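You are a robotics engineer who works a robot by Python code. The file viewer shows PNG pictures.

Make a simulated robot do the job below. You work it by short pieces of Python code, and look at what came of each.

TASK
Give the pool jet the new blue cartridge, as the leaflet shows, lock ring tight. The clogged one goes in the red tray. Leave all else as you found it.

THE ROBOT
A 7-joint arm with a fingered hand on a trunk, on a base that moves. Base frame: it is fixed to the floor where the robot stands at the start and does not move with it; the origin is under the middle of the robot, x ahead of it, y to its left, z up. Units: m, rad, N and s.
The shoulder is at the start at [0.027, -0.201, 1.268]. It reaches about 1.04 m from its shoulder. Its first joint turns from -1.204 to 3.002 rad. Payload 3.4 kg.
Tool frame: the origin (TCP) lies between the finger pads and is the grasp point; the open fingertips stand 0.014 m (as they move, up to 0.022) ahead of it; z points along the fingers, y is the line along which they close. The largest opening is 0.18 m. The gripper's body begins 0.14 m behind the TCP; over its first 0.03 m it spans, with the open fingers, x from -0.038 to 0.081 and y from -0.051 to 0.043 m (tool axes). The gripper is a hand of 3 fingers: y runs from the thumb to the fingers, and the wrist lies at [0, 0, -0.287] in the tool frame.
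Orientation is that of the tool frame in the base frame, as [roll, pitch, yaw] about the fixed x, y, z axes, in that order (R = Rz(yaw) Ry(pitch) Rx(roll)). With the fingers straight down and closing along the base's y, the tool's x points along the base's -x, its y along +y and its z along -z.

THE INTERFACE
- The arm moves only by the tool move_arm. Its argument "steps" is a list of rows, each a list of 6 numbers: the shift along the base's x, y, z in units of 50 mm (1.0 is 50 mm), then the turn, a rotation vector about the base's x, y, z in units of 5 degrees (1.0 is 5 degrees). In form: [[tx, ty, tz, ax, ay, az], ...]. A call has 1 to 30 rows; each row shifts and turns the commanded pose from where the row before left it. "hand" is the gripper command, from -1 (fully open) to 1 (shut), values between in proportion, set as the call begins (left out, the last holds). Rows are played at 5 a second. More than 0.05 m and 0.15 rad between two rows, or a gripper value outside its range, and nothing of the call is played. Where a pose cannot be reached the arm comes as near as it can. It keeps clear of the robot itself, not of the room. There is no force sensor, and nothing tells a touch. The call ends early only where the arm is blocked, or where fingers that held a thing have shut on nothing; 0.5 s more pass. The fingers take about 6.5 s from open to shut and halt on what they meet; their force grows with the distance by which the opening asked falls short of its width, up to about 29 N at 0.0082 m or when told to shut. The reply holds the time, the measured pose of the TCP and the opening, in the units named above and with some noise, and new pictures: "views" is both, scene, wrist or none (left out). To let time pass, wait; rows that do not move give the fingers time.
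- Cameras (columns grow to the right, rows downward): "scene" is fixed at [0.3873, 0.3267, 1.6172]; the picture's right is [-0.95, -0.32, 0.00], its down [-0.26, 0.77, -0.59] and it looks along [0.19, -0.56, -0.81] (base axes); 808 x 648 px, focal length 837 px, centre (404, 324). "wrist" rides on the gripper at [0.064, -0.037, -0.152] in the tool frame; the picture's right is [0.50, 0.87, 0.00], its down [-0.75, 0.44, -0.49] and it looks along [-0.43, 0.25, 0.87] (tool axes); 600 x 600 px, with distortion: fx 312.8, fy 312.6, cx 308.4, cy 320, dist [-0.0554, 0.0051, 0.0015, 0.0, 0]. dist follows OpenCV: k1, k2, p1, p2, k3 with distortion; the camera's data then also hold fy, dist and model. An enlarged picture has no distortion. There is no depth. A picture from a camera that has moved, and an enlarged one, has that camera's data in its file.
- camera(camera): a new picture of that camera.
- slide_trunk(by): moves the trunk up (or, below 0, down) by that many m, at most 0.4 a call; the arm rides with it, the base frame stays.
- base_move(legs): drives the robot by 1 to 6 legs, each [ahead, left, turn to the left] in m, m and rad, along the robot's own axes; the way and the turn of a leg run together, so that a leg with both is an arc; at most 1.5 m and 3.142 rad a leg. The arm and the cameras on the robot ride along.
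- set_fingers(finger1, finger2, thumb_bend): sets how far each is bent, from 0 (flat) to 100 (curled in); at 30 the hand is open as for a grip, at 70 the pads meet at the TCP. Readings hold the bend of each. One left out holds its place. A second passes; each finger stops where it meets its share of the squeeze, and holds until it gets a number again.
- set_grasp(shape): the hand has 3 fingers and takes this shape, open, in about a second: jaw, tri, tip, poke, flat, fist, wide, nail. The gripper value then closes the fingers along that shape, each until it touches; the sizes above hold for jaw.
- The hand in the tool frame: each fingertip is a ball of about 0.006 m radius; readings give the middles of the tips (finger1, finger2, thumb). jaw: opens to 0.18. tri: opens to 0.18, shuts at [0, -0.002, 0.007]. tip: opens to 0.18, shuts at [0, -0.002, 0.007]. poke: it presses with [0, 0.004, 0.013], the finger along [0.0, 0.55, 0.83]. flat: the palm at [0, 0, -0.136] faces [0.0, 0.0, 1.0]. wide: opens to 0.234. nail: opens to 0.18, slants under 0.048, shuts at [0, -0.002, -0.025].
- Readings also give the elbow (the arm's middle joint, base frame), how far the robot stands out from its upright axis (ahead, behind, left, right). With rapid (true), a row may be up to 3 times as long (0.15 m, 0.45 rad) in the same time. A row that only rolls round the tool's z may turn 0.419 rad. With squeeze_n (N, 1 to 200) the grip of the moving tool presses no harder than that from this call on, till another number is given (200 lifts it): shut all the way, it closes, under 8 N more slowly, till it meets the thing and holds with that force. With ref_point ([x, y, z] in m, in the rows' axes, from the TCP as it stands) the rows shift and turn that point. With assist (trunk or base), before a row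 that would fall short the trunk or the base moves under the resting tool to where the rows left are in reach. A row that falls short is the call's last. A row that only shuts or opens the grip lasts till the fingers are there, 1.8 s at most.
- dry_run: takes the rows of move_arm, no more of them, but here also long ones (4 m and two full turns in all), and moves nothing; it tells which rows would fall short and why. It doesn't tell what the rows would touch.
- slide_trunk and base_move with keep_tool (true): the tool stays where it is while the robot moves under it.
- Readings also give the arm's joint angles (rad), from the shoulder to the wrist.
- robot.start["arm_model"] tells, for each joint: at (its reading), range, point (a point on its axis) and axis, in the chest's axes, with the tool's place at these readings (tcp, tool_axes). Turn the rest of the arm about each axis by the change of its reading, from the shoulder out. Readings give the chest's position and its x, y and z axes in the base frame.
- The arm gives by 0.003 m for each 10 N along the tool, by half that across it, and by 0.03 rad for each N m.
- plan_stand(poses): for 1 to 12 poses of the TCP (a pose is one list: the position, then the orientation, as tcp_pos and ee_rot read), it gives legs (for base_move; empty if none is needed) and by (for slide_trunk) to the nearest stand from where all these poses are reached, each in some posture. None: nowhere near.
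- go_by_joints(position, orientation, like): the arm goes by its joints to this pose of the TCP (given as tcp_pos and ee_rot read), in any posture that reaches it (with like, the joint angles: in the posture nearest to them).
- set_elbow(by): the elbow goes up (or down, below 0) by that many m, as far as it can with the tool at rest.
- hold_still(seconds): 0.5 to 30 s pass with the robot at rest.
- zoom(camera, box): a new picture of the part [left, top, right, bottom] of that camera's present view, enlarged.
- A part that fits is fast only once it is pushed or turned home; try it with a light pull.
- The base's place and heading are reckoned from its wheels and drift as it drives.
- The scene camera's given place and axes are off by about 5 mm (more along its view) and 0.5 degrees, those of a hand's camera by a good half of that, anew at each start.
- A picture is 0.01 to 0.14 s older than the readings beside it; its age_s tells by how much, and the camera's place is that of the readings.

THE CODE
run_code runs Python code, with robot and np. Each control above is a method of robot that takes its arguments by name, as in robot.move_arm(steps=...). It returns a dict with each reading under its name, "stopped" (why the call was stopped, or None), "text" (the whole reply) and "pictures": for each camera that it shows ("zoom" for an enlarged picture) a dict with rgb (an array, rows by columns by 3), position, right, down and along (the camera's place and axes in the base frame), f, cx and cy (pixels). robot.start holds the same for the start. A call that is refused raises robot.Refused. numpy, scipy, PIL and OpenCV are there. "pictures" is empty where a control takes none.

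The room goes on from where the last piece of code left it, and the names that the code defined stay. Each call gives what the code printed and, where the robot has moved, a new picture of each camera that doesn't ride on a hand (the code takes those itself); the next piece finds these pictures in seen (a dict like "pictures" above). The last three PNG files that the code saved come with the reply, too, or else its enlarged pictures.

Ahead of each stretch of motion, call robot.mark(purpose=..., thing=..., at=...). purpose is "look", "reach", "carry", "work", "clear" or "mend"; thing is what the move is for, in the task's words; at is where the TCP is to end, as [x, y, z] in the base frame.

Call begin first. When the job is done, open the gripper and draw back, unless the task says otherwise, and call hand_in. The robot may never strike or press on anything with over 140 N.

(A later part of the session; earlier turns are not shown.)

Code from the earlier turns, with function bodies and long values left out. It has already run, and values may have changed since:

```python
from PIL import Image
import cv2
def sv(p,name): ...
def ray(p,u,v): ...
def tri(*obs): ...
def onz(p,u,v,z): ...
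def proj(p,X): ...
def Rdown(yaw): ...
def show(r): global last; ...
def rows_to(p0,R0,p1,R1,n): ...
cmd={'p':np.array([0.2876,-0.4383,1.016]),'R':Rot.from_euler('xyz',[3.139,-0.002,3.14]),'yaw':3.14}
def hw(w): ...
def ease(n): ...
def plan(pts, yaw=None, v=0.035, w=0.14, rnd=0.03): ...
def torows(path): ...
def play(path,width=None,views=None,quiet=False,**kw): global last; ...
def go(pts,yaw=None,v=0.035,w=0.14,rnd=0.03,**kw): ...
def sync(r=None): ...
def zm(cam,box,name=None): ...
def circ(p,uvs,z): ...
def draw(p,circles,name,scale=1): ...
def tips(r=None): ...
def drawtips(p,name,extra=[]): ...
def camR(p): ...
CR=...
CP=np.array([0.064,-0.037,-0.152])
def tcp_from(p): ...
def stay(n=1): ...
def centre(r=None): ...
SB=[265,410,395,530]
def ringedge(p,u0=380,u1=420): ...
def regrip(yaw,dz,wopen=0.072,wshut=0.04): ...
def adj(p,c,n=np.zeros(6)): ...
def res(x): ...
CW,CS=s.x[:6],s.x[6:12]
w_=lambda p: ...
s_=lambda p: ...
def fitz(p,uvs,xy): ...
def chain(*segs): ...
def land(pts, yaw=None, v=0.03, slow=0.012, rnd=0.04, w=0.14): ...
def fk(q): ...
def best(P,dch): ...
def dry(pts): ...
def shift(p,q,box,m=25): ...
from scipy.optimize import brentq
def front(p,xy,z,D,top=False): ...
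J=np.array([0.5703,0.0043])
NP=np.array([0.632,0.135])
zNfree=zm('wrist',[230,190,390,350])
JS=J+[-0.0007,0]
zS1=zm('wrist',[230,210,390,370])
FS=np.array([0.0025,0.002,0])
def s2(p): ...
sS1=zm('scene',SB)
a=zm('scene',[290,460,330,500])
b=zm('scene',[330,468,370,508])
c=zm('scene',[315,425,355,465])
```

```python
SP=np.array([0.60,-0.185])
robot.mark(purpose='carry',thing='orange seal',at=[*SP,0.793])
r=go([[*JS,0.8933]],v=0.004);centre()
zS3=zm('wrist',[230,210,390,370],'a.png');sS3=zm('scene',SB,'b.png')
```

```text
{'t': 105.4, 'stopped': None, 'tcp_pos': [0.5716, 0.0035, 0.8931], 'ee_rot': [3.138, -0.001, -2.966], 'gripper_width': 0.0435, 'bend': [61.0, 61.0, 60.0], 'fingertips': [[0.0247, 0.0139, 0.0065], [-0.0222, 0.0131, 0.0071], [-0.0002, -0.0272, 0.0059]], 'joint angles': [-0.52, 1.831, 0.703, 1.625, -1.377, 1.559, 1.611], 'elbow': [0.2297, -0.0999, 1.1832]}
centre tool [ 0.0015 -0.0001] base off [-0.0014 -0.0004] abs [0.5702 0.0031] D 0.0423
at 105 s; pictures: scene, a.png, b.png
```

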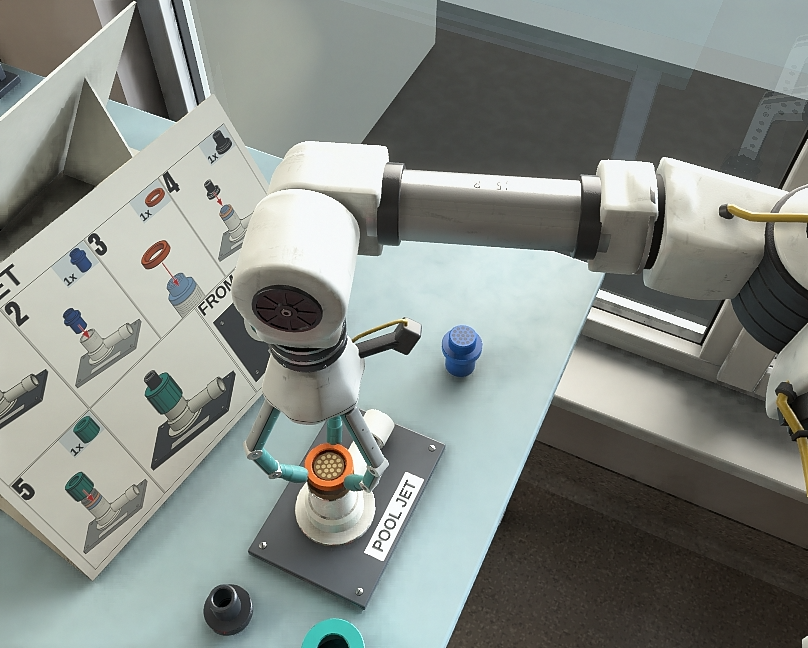

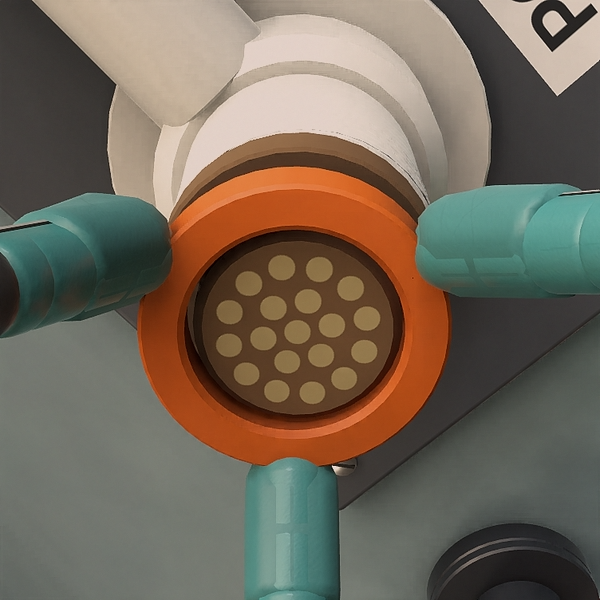

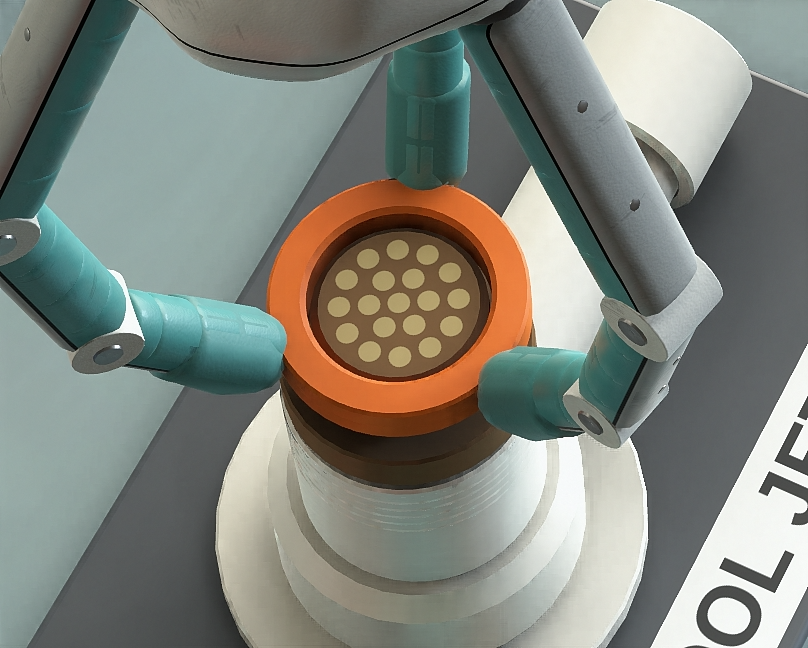

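```python
c=JS+[0,0.0006]
path=plan([[*c,0.905]],v=0.006)
sv0=dict(cmd);cmd['p']=path[-1][0];path+=land([[*c,0.925],[*SP,0.915],[*SP,0.7945]],v=0.03,rnd=0.04);cmd.update(sv0)
r=play(path,views='wrist');centre()
zS4=zm('wrist',[230,210,390,370],'a.png');sS4=zm('scene',[290,300,420,420],'b.png');print(shift(zS3,zS4,[180,175,420,225]))
sv(r['pictures']['wrist'],'c.png');W8=r['pictures']['wrist']
```

```text
{'t': 109.3, 'stopped': None, 'tcp_pos': [0.6003, -0.1859, 0.7941], 'ee_rot': [3.138, -0.001, -2.966], 'gripper_width': 0.0432, 'bend': [61.0, 61.0, 60.0], 'fingertips': [[0.0247, 0.0139, 0.0065], [-0.0222, 0.0131, 0.0071], [-0.0002, -0.0272, 0.0059]], 'joint angles': [-0.819, 1.866, 0.654, 1.051, -1.255, 1.349, 1.056], 'elbow': [0.2583, -0.0956, 1.1539]}
centre tool [ 0.0015 -0.0001] base off [-0.0014 -0.0004] abs [ 0.5989 -0.1863] D 0.0423
[-1.3814  1.048   0.6634]
at 109 s; pictures: scene, a.png, b.png, c.png
```

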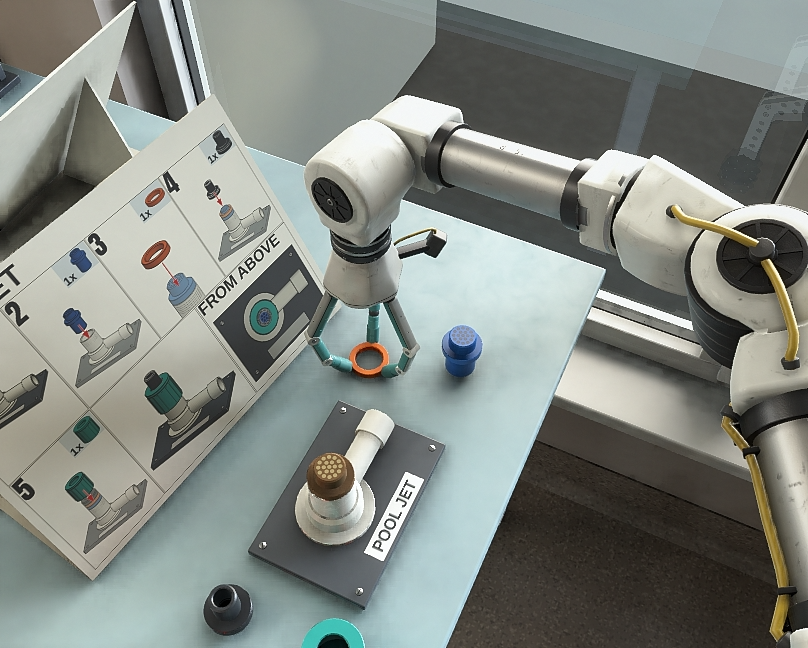

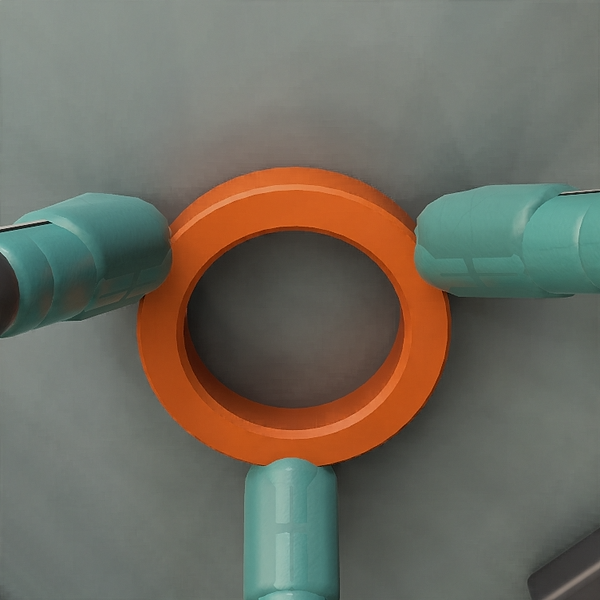

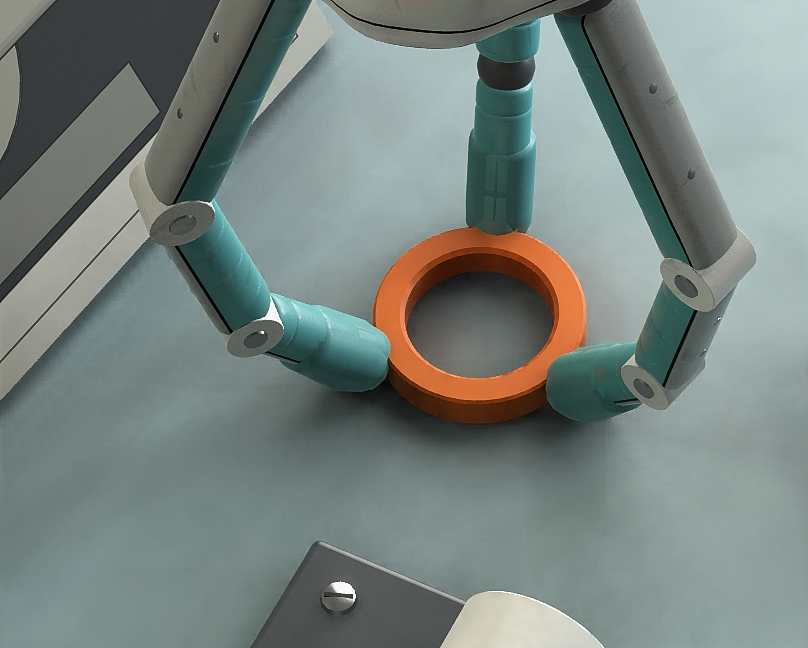

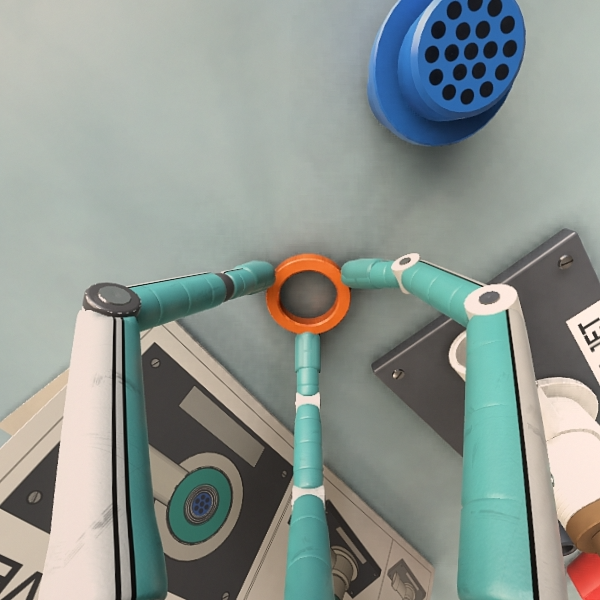

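```python
r=go([[*SP,0.7932]])
zS5=zm('wrist',[230,210,390,370])
SEAL_DOWN=dict(p=cmd['p'].copy(),yaw=cmd['yaw'])
robot.mark(purpose='clear',thing='orange seal',at=[*SP,0.82])
r=play(stay(1),width=0.058)
zS6=zm('wrist',[230,210,390,370],'a.png');print('seal shift',shift(zS5,zS6,[180,175,420,450]),'bg',shift(zS4,zS5,[525,540,580,585],12))
sO=zm('scene',SB)
robot.mark(purpose='reach',thing='clogged cartridge',at=[*J,0.8865])
JO=np.array([0.5698,0.0043])
r=play(land([[*SP,0.925],[*JO,0.925],[*JO,0.8865]],v=0.03,rnd=0.035,slow=0.012),views='wrist')
zO1=zm('wrist',[230,210,390,370],'b.png');sO1=zm('scene',SB,'c.png')
```

```text
{'t': 109.6, 'stopped': None, 'tcp_pos': [0.6005, -0.1857, 0.7939], 'ee_rot': [3.138, -0.001, -2.966], 'gripper_width': 0.0432, 'bend': [61.0, 61.0, 60.0], 'fingertips': [[0.0247, 0.0139, 0.0065], [-0.0222, 0.0131, 0.0071], [-0.0002, -0.0272, 0.0059]], 'joint angles': [-0.82, 1.866, 0.654, 1.051, -1.253, 1.347, 1.056], 'elbow': [0.2583, -0.0956, 1.1539]}
{'t': 111.3, 'stopped': None, 'tcp_pos': [0.6002, -0.1857, 0.7926], 'ee_rot': [3.138, -0.001, -2.966], 'gripper_width': 0.0506, 'bend': [62.0, 61.0, 58.0], 'fingertips': [[0.0217, 0.0133, 0.0047], [-0.0229, 0.0135, 0.0049], [-0.0002, -0.0286, 0.0056]], 'joint angles': [-0.824, 1.866, 0.654, 1.049, -1.251, 1.344, 1.056], 'elbow': [0.2583, -0.0956, 1.1539]}
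seal shift [-13.7878   3.856    0.9707] bg [ 0.4114 -0.5024  0.9904]
{'t': 115.1, 'stopped': None, 'tcp_pos': [0.5704, 0.0051, 0.8866], 'ee_rot': [3.138, -0.002, -2.966], 'gripper_width': 0.0579, 'bend': [57.0, 57.0, 57.0], 'fingertips': [[0.0299, 0.0173, 0.0063], [-0.0304, 0.0177, 0.0071], [-0.0001, -0.0344, 0.007]], 'joint angles': [-0.525, 1.829, 0.7, 1.63, -1.381, 1.548, 1.614], 'elbow': [0.2262, -0.0983, 1.1829]}
at 115 s; pictures: scene, a.png, b.png, c.png
```

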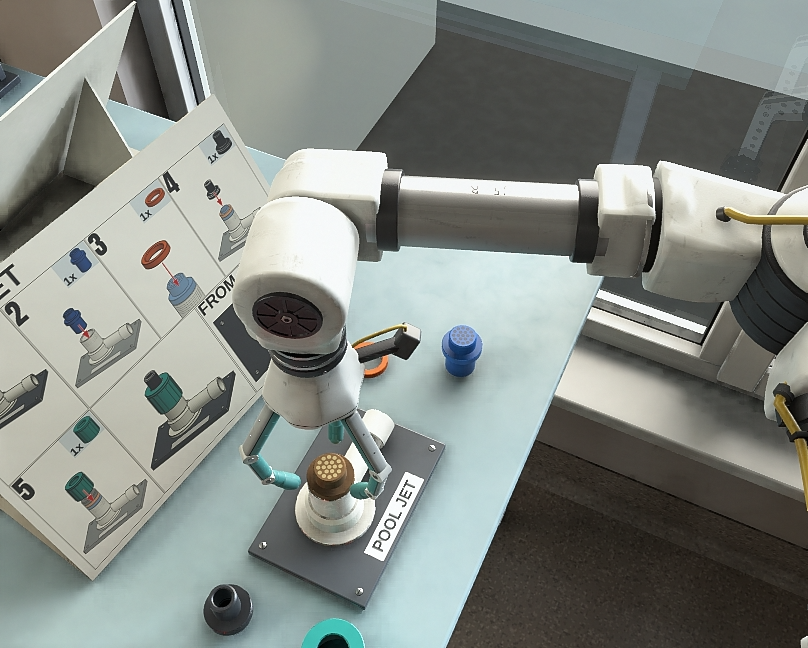

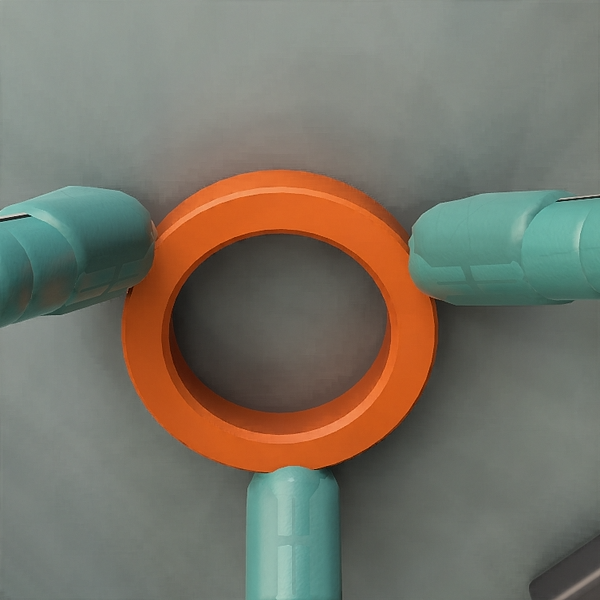

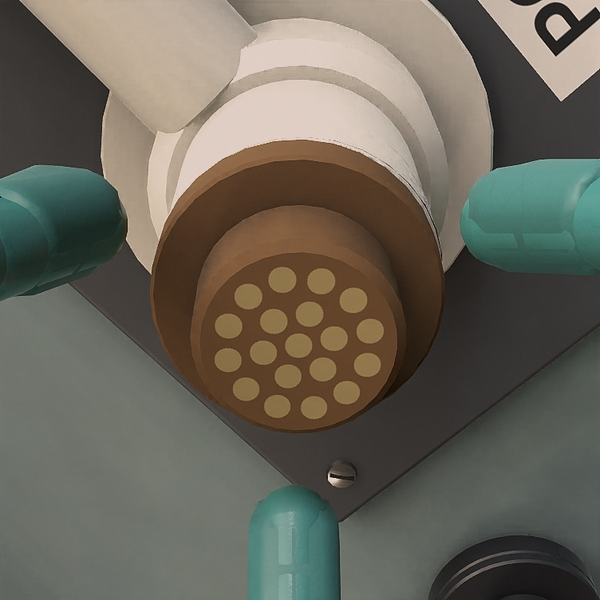

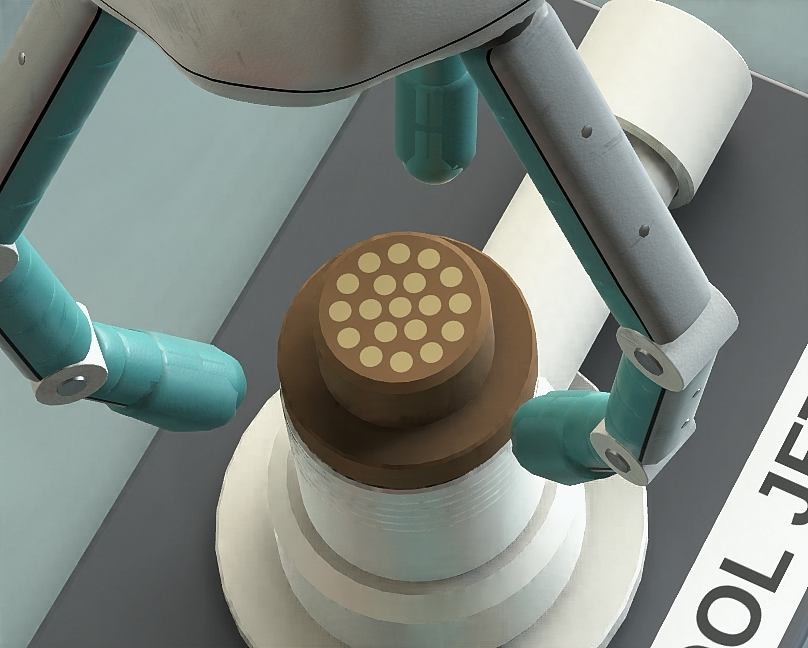

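```python
r=play(stay(1),width=0.018,squeeze_n=12);centre()
zO2=zm('wrist',[230,210,390,370],'a.png');sO2=zm('scene',SB)
print('moved by grip (scene px)',shift(sO1,sO2,[335,245,470,375]))
TP=np.array([0.588,0.327])
if 0.024<r['gripper_width']<0.034:
    robot.mark(purpose='carry',thing='clogged cartridge',at=[*TP,0.842])
    r=go([[*JO,0.935]],v=0.009);centre()
zO3=zm('wrist',[230,210,390,370],'b.png');sO3=zm('scene',SB,'c.png')
```

```text
{'t': 116.4, 'stopped': None, 'tcp_pos': [0.5703, 0.0053, 0.8863], 'ee_rot': [3.138, -0.002, -2.966], 'gripper_width': 0.0299, 'bend': [64.0, 64.0, 64.0], 'fingertips': [[0.0178, 0.0096, 0.006], [-0.0177, 0.0098, 0.0064], [0.0001, -0.0172, 0.006]], 'joint angles': [-0.527, 1.827, 0.7, 1.632, -1.381, 1.548, 1.616], 'elbow': [0.2262, -0.0983, 1.1829]}
centre tool [0.     0.0021] base off [-0.0004  0.0021] abs [0.5699 0.0074] D 0.0266
moved by grip (scene px) [-3.8595  5.3985  0.8633]
{'t': 118.4, 'stopped': None, 'tcp_pos': [0.5688, 0.0046, 0.9338], 'ee_rot': [3.138, -0.001, -2.966], 'gripper_width': 0.0303, 'bend': [64.0, 64.0, 64.0], 'fingertips': [[0.0171, 0.0111, 0.0067], [-0.0177, 0.0098, 0.0064], [0.0001, -0.0172, 0.006]], 'joint angles': [-0.452, 1.857, 0.714, 1.6, -1.342, 1.635, 1.606], 'elbow': [0.2295, -0.0989, 1.1949]}
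centre tool [0.     0.0021] base off [-0.0004  0.0021] abs [0.5684 0.0067] D 0.0266
at 118 s; pictures: scene, a.png, b.png, c.png
```

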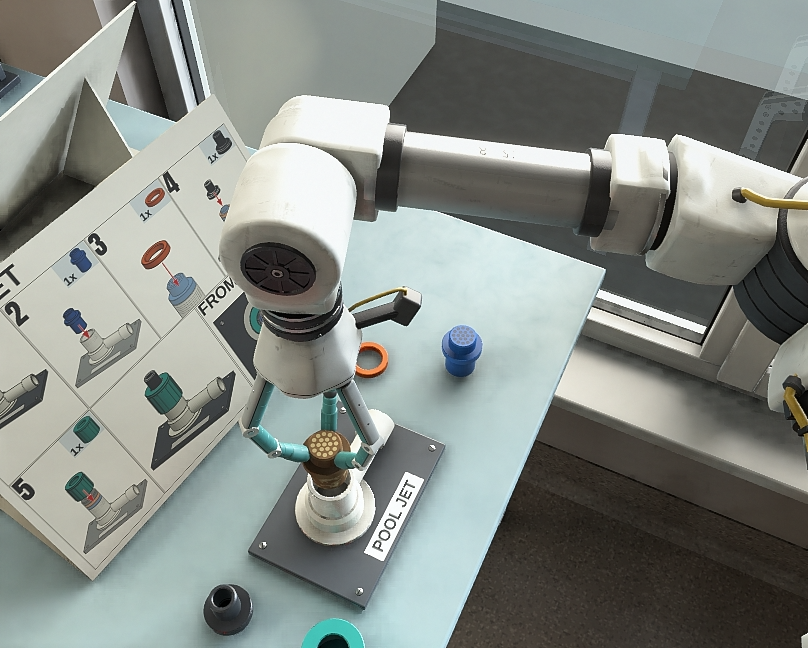

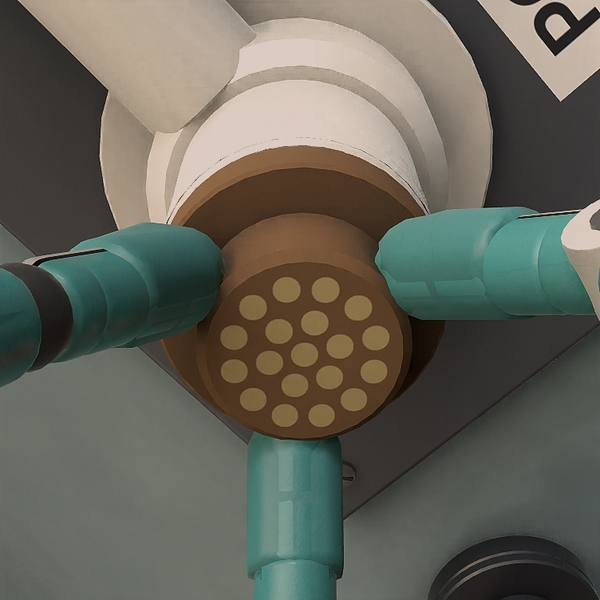

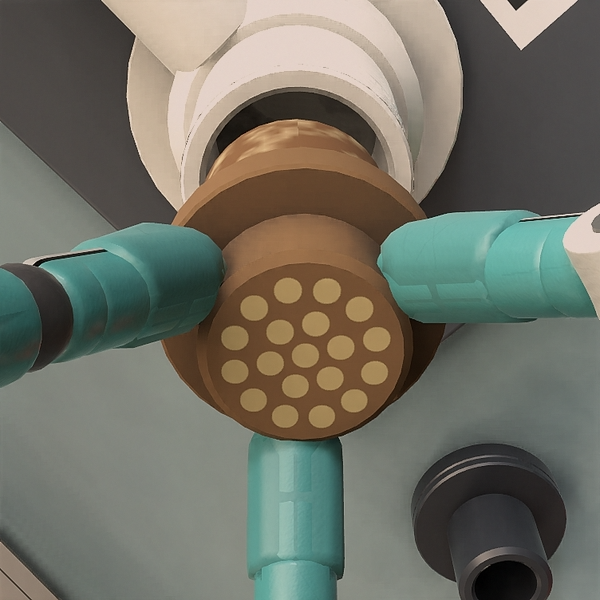

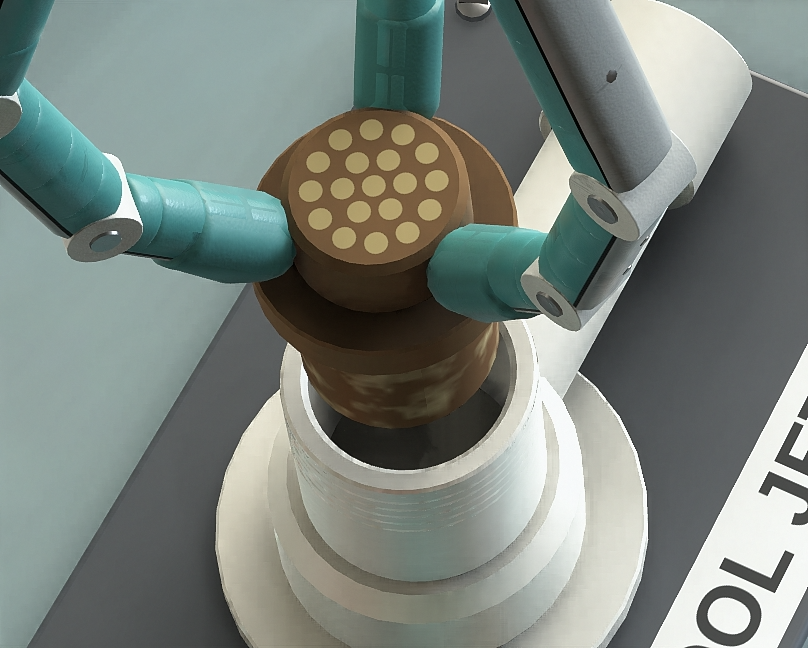

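```python
path=land([[*TP,0.935],[*TP,0.8435]],yaw=3.75,v=0.035,rnd=0.05)
print(robot.dry_run(steps=torows(path))['text'])
r=play(path,views='wrist');centre();print(r['text'])
sv(r['pictures']['wrist'],'a.png');zO4=zm('wrist',[230,210,390,370],'b.png');print(shift(zO3,zO4,[215,270,395,435]))
sE=zm('scene',SB,'c.png')
```

```text
every row is in reach
fingertips at the last pose, as now bent (base frame): [[0.568, 0.327, 0.837], [0.596, 0.345, 0.837], [0.598, 0.313, 0.838]]
{'t': 122.4, 'stopped': None, 'tcp_pos': [0.5875, 0.3267, 0.8447], 'ee_rot': [3.14, 0.004, -2.536], 'gripper_width': 0.0303, 'bend': [64.0, 64.0, 64.0], 'fingertips': [[0.0171, 0.0111, 0.0067], [-0.0165, 0.0114, 0.0068], [0.0001, -0.0172, 0.006]], 'joint angles': [-0.829, 2.466, 0.869, 1.829, -1.204, 1.176, 1.887], 'elbow': [0.4112, 0.0433, 1.2633]}
centre tool [0.0002 0.002 ] base off [-0.0013  0.0015] abs [0.5862 0.3282] D 0.0264
t: 122.4
tcp_pos: [0.5875, 0.3267, 0.8447]
ee_rot: [3.14, 0.004, -2.536]
gripper_width: 0.0303
shape: jaw
bend: [64.0, 64.0, 64.0]
fingertips: [[0.0171, 0.0111, 0.0067], [-0.0165, 0.0114, 0.0068], [0.0001, -0.0172, 0.006]]
joint angles: [-0.829, 2.466, 0.869, 1.829, -1.204, 1.176, 1.887]
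elbow: [0.4112, 0.0433, 1.2633]
joints allow a turn about the tool's z of: [1.222, -4.887]
trunk travel left (down, up): [-0.215, 0.327]
robot x, y, heading: [0.0675, 0.4675, -0.004]
stands out: [0.631, 0.283, 0.269, 0.513]
chest position: [0.1201, 0.4634, 1.1097]
chest axes: [[0.9851, -0.0022, -0.1719], [0.0029, 1.0, 0.004], [0.1718, -0.0045, 0.9851]]
[-0.7686  0.9388  0.8245]
at 122 s; pictures: scene, a.png, b.png, c.png
```

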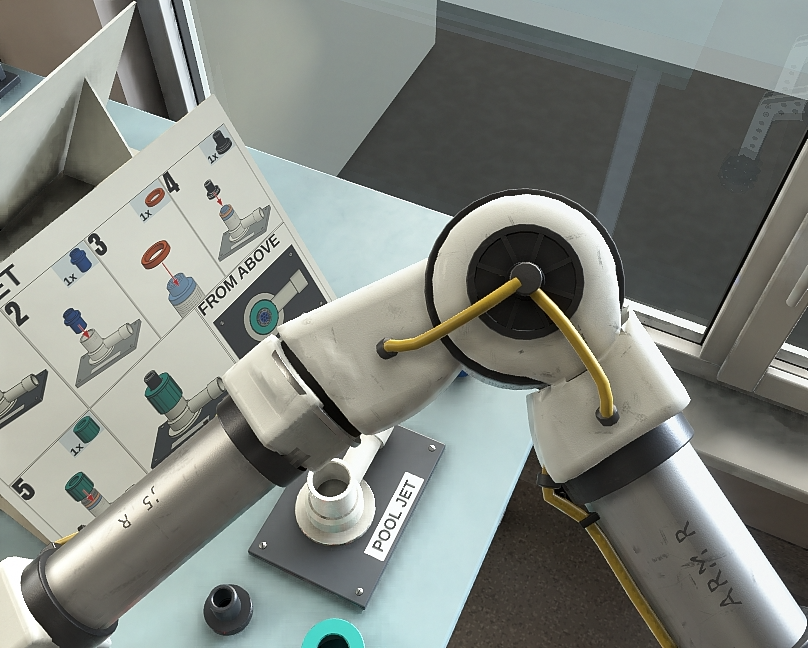

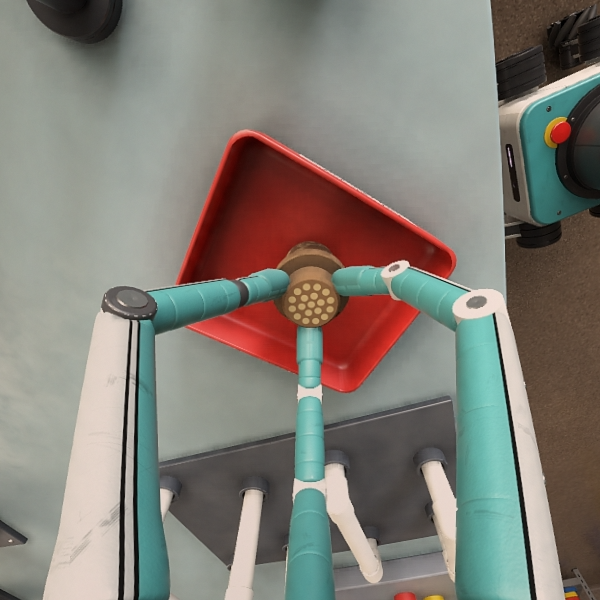

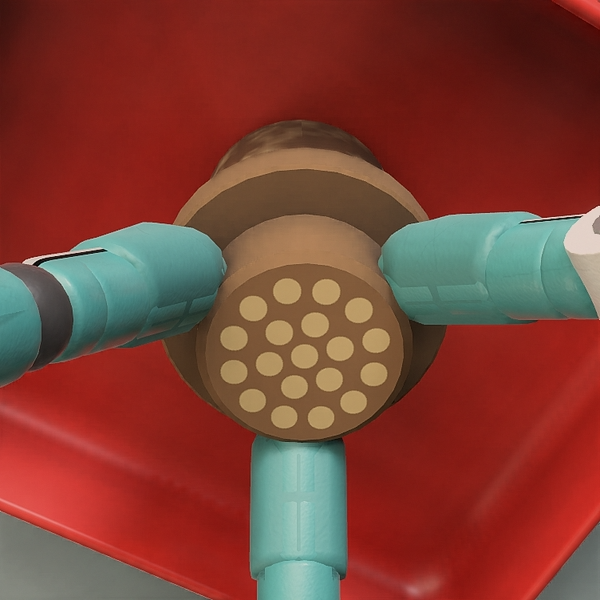

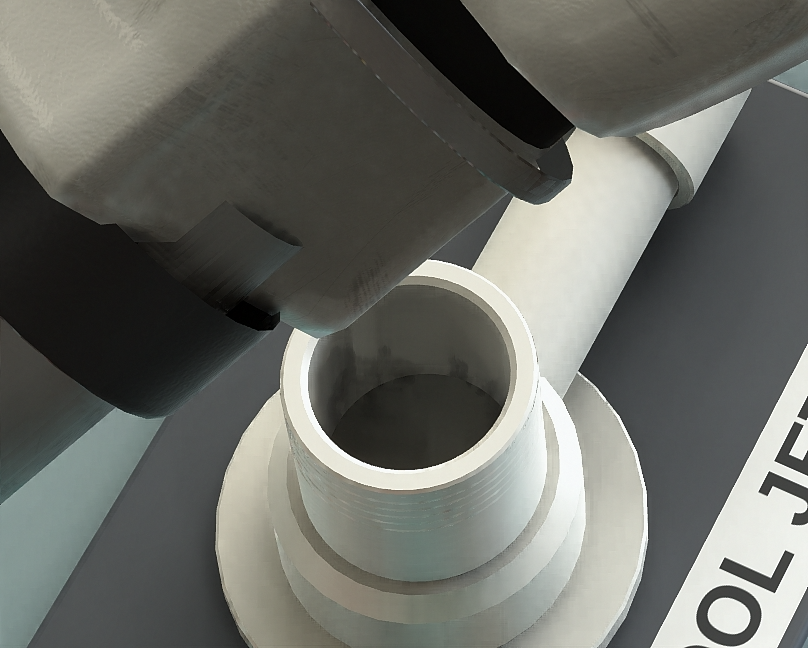

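```python
r=go([[*TP,0.8415]])
zO5=zm('wrist',[230,210,390,370]);print(shift(zO4,zO5,[215,270,395,435]))
robot.mark(purpose='clear',thing='clogged cartridge',at=[*TP,0.875])
r=play(stay(4)+plan([[*TP,0.875]],v=0.018),width=0.052,views='wrist');sv(r['pictures']['wrist'],'a.png')
print(onz(w_(W8),470,51,0.839))
KP=np.array([0.497,-0.2185])
robot.mark(purpose='reach',thing='new blue cartridge',at=[*KP,0.839])
r=go([[*TP,0.915],[*KP,0.915],[*KP,0.872]],yaw=3.32,v=0.045,rnd=0.04,views='wrist')
zK0=zm('wrist',[230,210,390,370],'b.png');sE=zm('scene',SB,'c.png')
```

```text
{'t': 123.0, 'stopped': None, 'tcp_pos': [0.5874, 0.3269, 0.8442], 'ee_rot': [3.139, 0.003, -2.538], 'gripper_width': 0.0304, 'bend': [64.0, 64.0, 63.0], 'fingertips': [[0.0169, 0.0106, 0.0063], [-0.0168, 0.0108, 0.0053], [0.0001, -0.0172, 0.006]], 'joint angles': [-0.829, 2.466, 0.869, 1.829, -1.204, 1.175, 1.888], 'elbow': [0.4132, 0.0446, 1.2591]}
[-1.4225  0.4137  0.9765]
{'t': 125.6, 'stopped': None, 'tcp_pos': [0.5888, 0.327, 0.875], 'ee_rot': [-3.141, 0.004, -2.536], 'gripper_width': 0.0529, 'bend': [58.0, 58.0, 58.0], 'fingertips': [[0.0278, 0.0159, 0.007], [-0.0285, 0.0163, 0.0066], [0.0009, -0.0314, 0.0065]], 'joint angles': [-0.785, 2.457, 0.895, 1.822, -1.168, 1.232, 1.871], 'elbow': [0.4011, 0.0415, 1.2705]}
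[ 0.4938 -0.2153  0.839 ]
{'t': 129.6, 'stopped': None, 'tcp_pos': [0.4966, -0.2177, 0.8721], 'ee_rot': [3.139, -0.003, -2.963], 'gripper_width': 0.0529, 'bend': [58.0, 58.0, 58.0], 'fingertips': [[0.0278, 0.0159, 0.007], [-0.0285, 0.0163, 0.0066], [0.0009, -0.0314, 0.0065]], 'joint angles': [-0.33, 1.529, 0.719, 1.246, -1.684, 1.766, 1.031], 'elbow': [0.1579, -0.1171, 1.102]}
at 130 s; pictures: scene, a.png, b.png, c.png
```

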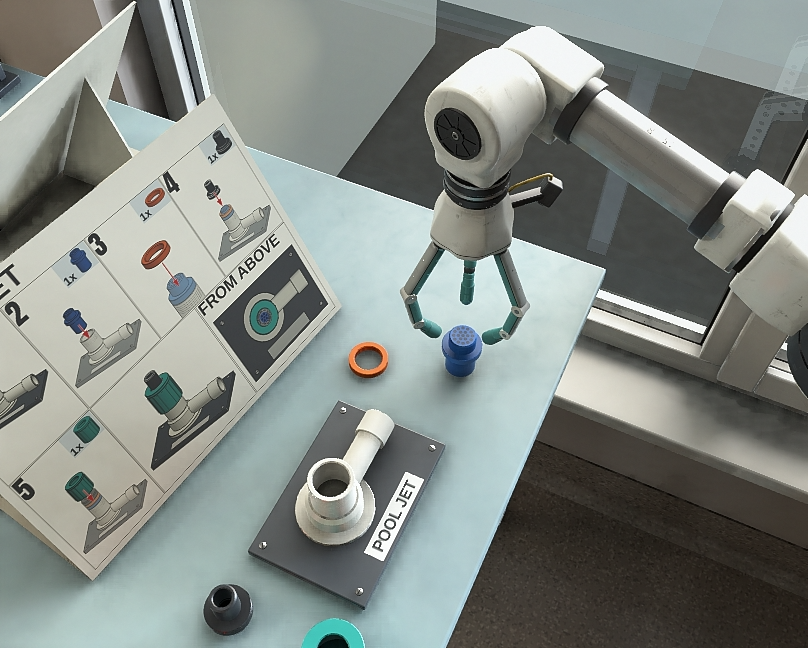

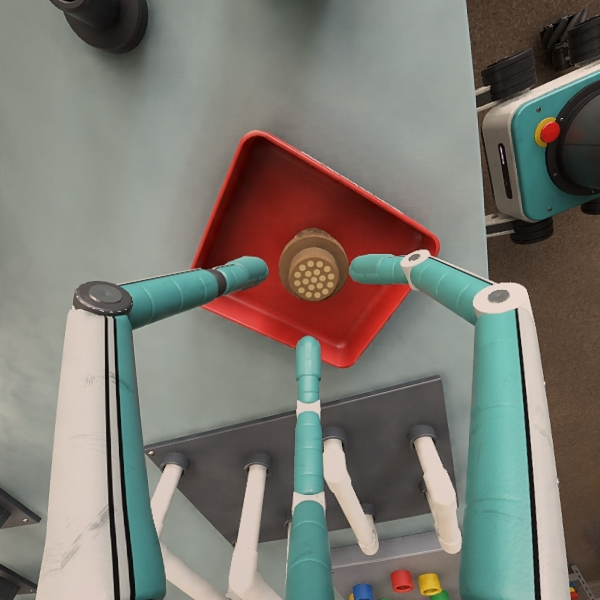

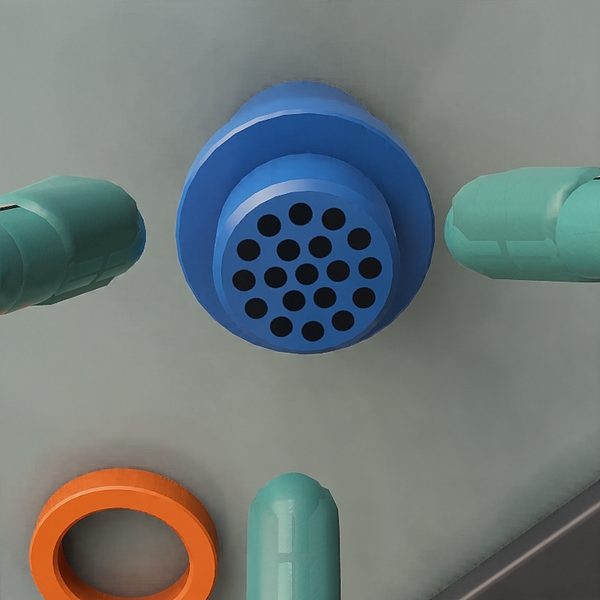

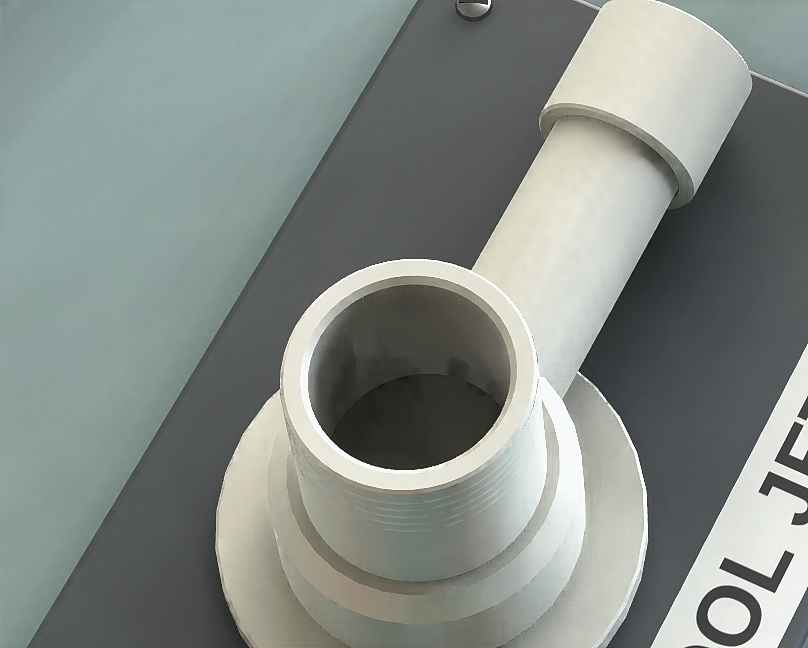

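```python
def rel(p,yaw=None):
    # wrist picture in a frame at the TCP, axes as the base's, tool straight down
    R=Rdown(cmd['yaw'] if yaw is None else yaw).as_matrix();q=dict(p)
    q['position']=R@CP;q['right'],q['down'],q['along']=(R@CR).T
    return adj(q,CW)
def fitD(p,uvs,D,z0=0):
    z=brentq(lambda z:circ(p,uvs,z)[2]-D,z0-0.1,z0+0.08);c=circ(p,uvs,z);return np.array([c[0],c[1],z])
def holes(p,c,rad,dark):
    g=p['rgb'].astype(float);g=g[...,2] if dark else g[...,1]
    yy,xx=np.mgrid[:g.shape[0],:g.shape[1]];m=np.hypot(xx-c[0],yy-c[1])<rad
    th=(g[int(c[1]),int(c[0])]+np.median(g[m]))/2
    b=(((g<th) if dark else (g>th))&m).astype(np.uint8)
    n,l,st,ce=cv2.connectedComponentsWithStats(b);a0=st[l[int(c[1]),int(c[0])],4]
    ce=np.array([ce[i] for i in range(1,n) if 0.75*a0<st[i,4]<1.25*a0 and st[i,4]>0.6*st[i,2]*st[i,3]])
    o=np.argsort(np.hypot(*(ce-c).T));return ce[o]
for n,p,c,rad,dk in [('old free',zO1,(298,345),95,False),('old held',zO3,(305,355),95,False),('new',zK0,(307,273),84,True)]:
    h=holes(p,c,rad,dk);print(n,len(h),h[0],circ(rel(p),h[7:19],0),fitD(rel(p),h[7:19],0.0208))
print('bore',circ(s2(sE),[(308,375),(510,375),(409,285),(409,469)],0.860))
```

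```text
old free 19 [298.1644 345.2141] [-0.0019 -0.0002  0.0213  0.    ] [-0.0032 -0.0014  0.0036]
old held 19 [304.9828 355.1644] [-0.0013  0.0016  0.0214  0.0001] [-0.0028  0.0002  0.0041]
new 19 [306.3897 273.7769] [-0.0112 -0.0066  0.0179  0.    ] [-0.0037  0.0002 -0.0245]
bore [0.5696 0.0051 0.037  0.    ]
at 130 s; pictures: none, as the robot has not moved
```

```python
a=fitD(rel(zO3),holes(zO3,(305,355),95,False)[7:19],0.02135);b=fitD(rel(zK0),holes(zK0,(307,273),84,True)[7:19],0.02135);print(a,b,b-a)
tg=cmd['p']+(b-a)+[0,-0.0005,0]
r=go([tg],v=0.012,width=0.045)
zK1=zm('wrist',[230,210,390,370])
r=play(stay(1),width=0.018,squeeze_n=12);centre()
zK2=zm('wrist',[230,210,390,370],'a.png');print('grip moved it',shift(zK1,zK2,[215,270,395,435]))
if 0.024<r['gripper_width']<0.034:
    robot.mark(purpose='carry',thing='new blue cartridge',at=[*JO,0.8865])
    r=go([[tg[0],tg[1],0.945],[JO[0]-0.0003,JO[1]-0.001,0.945],[JO[0]-0.0003,JO[1]-0.001,0.930]],v=0.03,rnd=0.04,views='wrist');centre()
zK3=zm('wrist',[230,210,390,370],'b.png');sK3=zm('scene',SB,'c.png')
```

```text
[-0.0014  0.0015  0.0001] [-0.0023  0.0015 -0.0291] [-0.0009  0.     -0.0293]
{'t': 130.8, 'stopped': None, 'tcp_pos': [0.4965, -0.2183, 0.8428], 'ee_rot': [3.139, -0.003, -2.964], 'gripper_width': 0.0441, 'bend': [60.0, 60.0, 60.0], 'fingertips': [[0.0251, 0.0136, 0.0076], [-0.0251, 0.0142, 0.0074], [-0.0006, -0.0292, 0.0071]], 'joint angles': [-0.347, 1.506, 0.682, 1.255, -1.681, 1.709, 1.031], 'elbow': [0.1525, -0.1157, 1.0907]}
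{'t': 131.9, 'stopped': None, 'tcp_pos': [0.4966, -0.2183, 0.8424], 'ee_rot': [3.139, -0.003, -2.964], 'gripper_width': 0.0307, 'bend': [64.0, 65.0, 63.0], 'fingertips': [[0.0177, 0.0108, 0.006], [-0.0174, 0.0091, 0.0072], [0.0003, -0.0189, 0.006]], 'joint angles': [-0.347, 1.506, 0.682, 1.255, -1.682, 1.709, 1.031], 'elbow': [0.1528, -0.1195, 1.094]}
centre tool [0.0006 0.0009] base off [-0.0007  0.0008] abs [ 0.4959 -0.2175] D 0.0276
grip moved it [-6.3134 -8.2697  0.8403]
{'t': 135.4, 'stopped': None, 'tcp_pos': [0.5677, 0.0038, 0.9307], 'ee_rot': [3.139, -0.003, -2.964], 'gripper_width': 0.0309, 'bend': [64.0, 64.0, 63.0], 'fingertips': [[0.0177, 0.0108, 0.006], [-0.0173, 0.0104, 0.007], [-0.0008, -0.018, 0.0055]], 'joint angles': [-0.464, 1.847, 0.726, 1.602, -1.351, 1.637, 1.606], 'elbow': [0.2254, -0.0973, 1.1947]}
centre tool [0.0003 0.0016] base off [-0.0006  0.0016] abs [0.5671 0.0054] D 0.0273
at 135 s; pictures: scene, a.png, b.png, c.png
```

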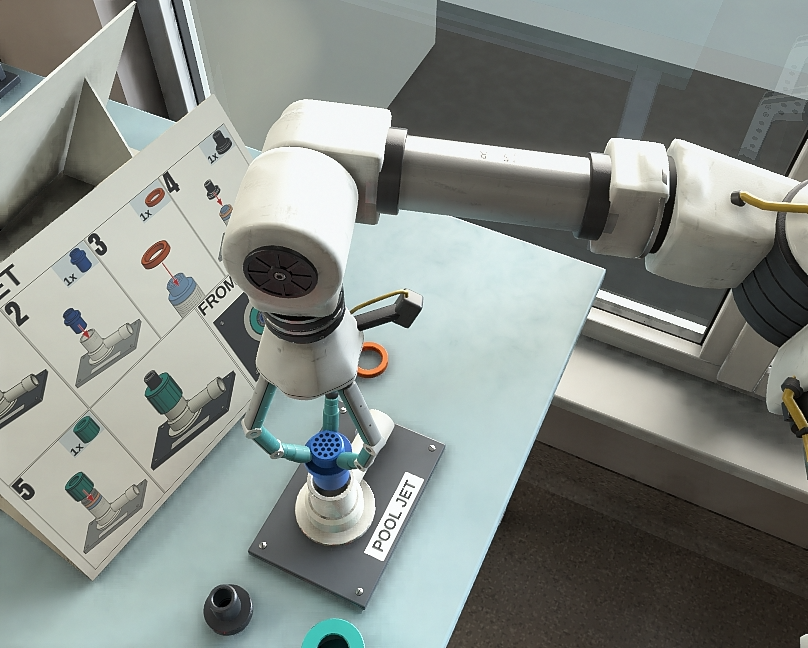

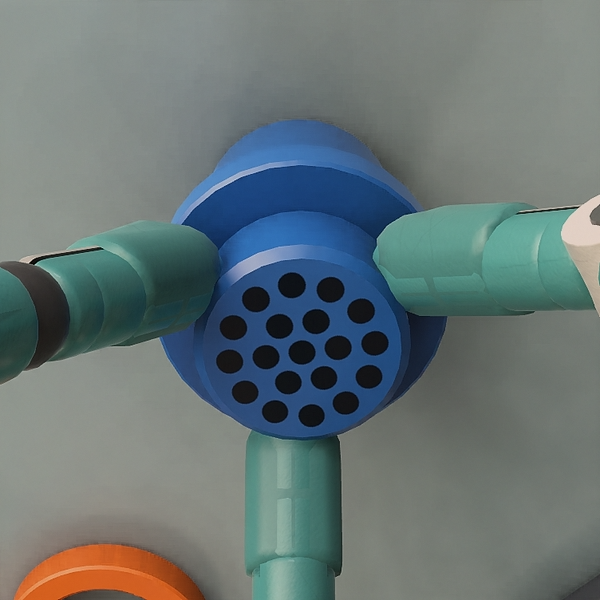

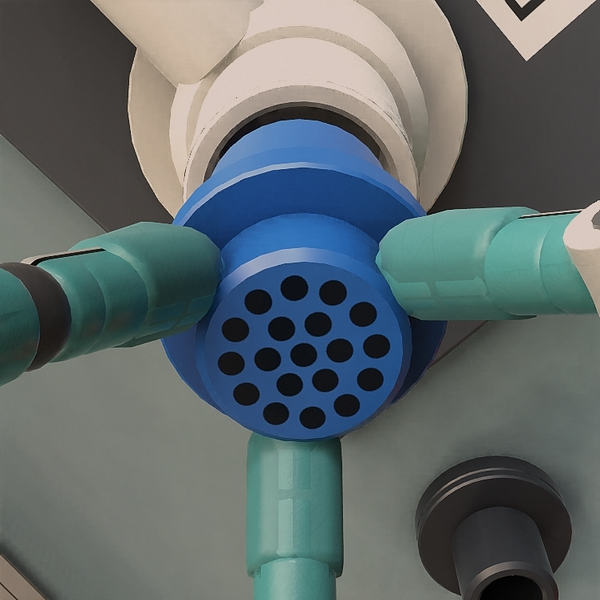

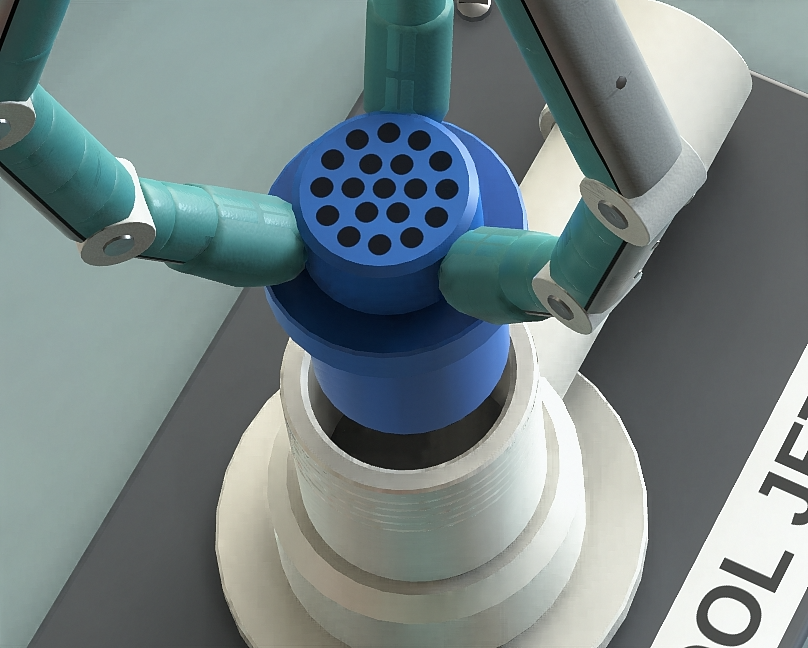

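```python
print(onz(s2(sK3),384,187.5,0.9305),onz(s2(sO1),400.5,307,0.8865),circ(s2(sK3),[(314,360),(340,409),(410,434),(478,407),(508,355)],0.8685))
JK=cmd['p'][:2]+[0.0009,0.0007]
r=go([[*JK,0.925],[*JK,0.912]],v=0.004,rnd=0.002);centre()
zK4=zm('wrist',[230,210,390,370],'a.png');sK4=zm('scene',SB,'b.png');print(shift(zK3,zK4,[215,270,395,435]))
```

```text
[0.5696 0.004  0.9305] [0.5696 0.0045 0.8865] [0.5695 0.0027 0.0357 0.    ]
{'t': 137.7, 'stopped': None, 'tcp_pos': [0.5702, 0.0048, 0.9117], 'ee_rot': [3.139, -0.003, -2.964], 'gripper_width': 0.0314, 'bend': [64.0, 64.0, 63.0], 'fingertips': [[0.0171, 0.0111, 0.006], [-0.0156, 0.0118, 0.0072], [-0.0008, -0.018, 0.0055]], 'joint angles': [-0.527, 1.833, 0.759, 1.614, -1.374, 1.609, 1.614], 'elbow': [0.2298, -0.0998, 1.1859]}
centre tool [0.0005 0.0012] base off [-0.0007  0.0011] abs [0.5695 0.0059] D 0.0266
[3.8943 0.4261 0.9268]
at 138 s; pictures: scene, a.png, b.png
```

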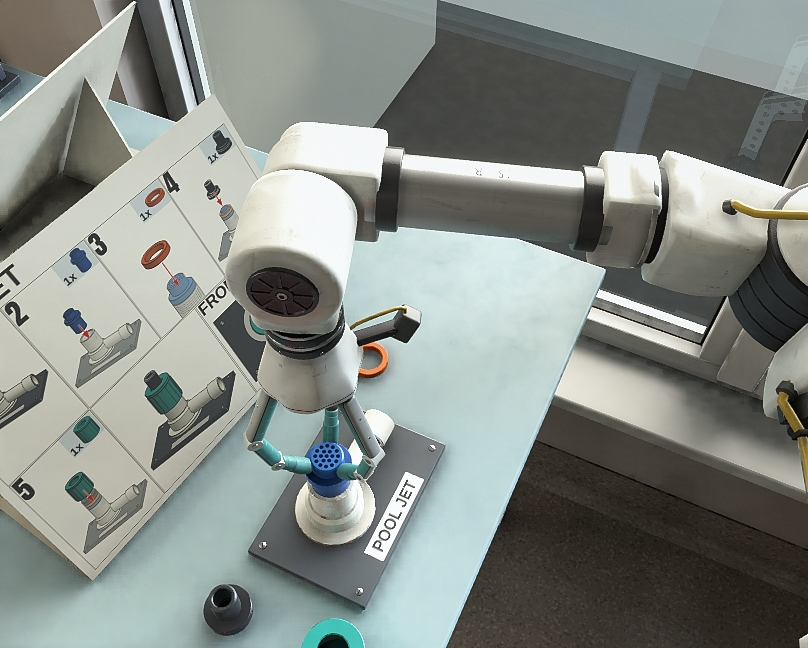

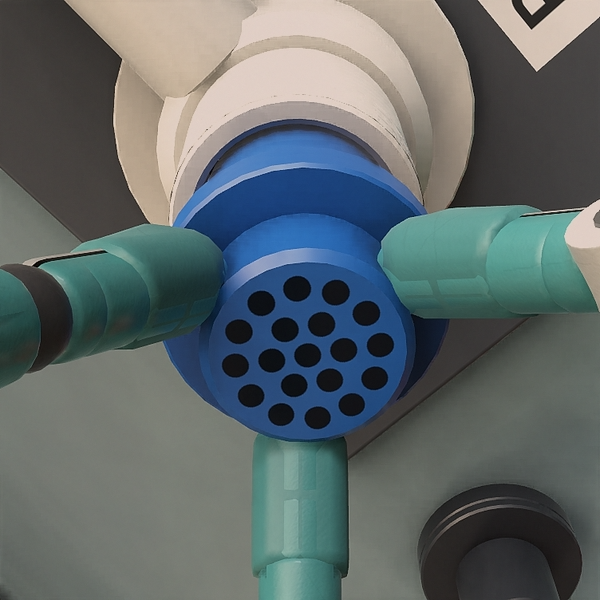

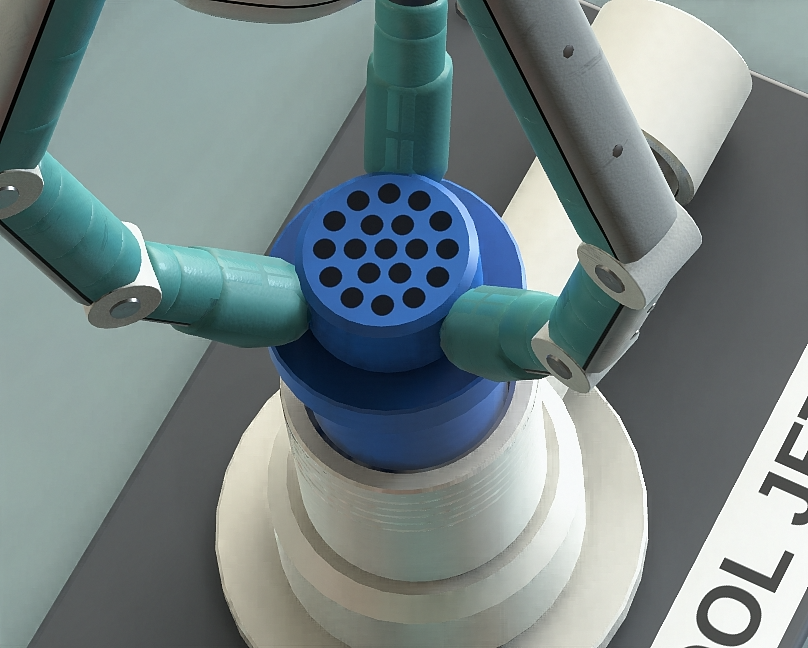

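```python
print(onz(s2(sK4),386,249,0.9117))
JK=JK+[-0.0003,-0.0007]
r=go([[*JK,0.906],[*JK,0.8843]],v=0.005,rnd=0.002);centre()
zK5=zm('wrist',[230,210,390,370],'a.png');sK5=zm('scene',SB,'b.png');print(shift(zK3,zK5,[215,270,395,435]))
```

```text
[0.5698 0.0062 0.9117]
{'t': 139.8, 'stopped': None, 'tcp_pos': [0.5697, 0.0036, 0.8851], 'ee_rot': [3.137, -0.003, -2.964], 'gripper_width': 0.0313, 'bend': [64.0, 64.0, 63.0], 'fingertips': [[0.0171, 0.0111, 0.006], [-0.016, 0.0108, 0.0073], [-0.0008, -0.018, 0.0055]], 'joint angles': [-0.555, 1.82, 0.731, 1.628, -1.389, 1.555, 1.614], 'elbow': [0.2261, -0.1002, 1.1792]}
centre tool [0.0006 0.0012] base off [-0.0008  0.001 ] abs [0.5689 0.0046] D 0.0264
[2.1156 0.0037 0.9284]
at 140 s; pictures: scene, a.png, b.png
```

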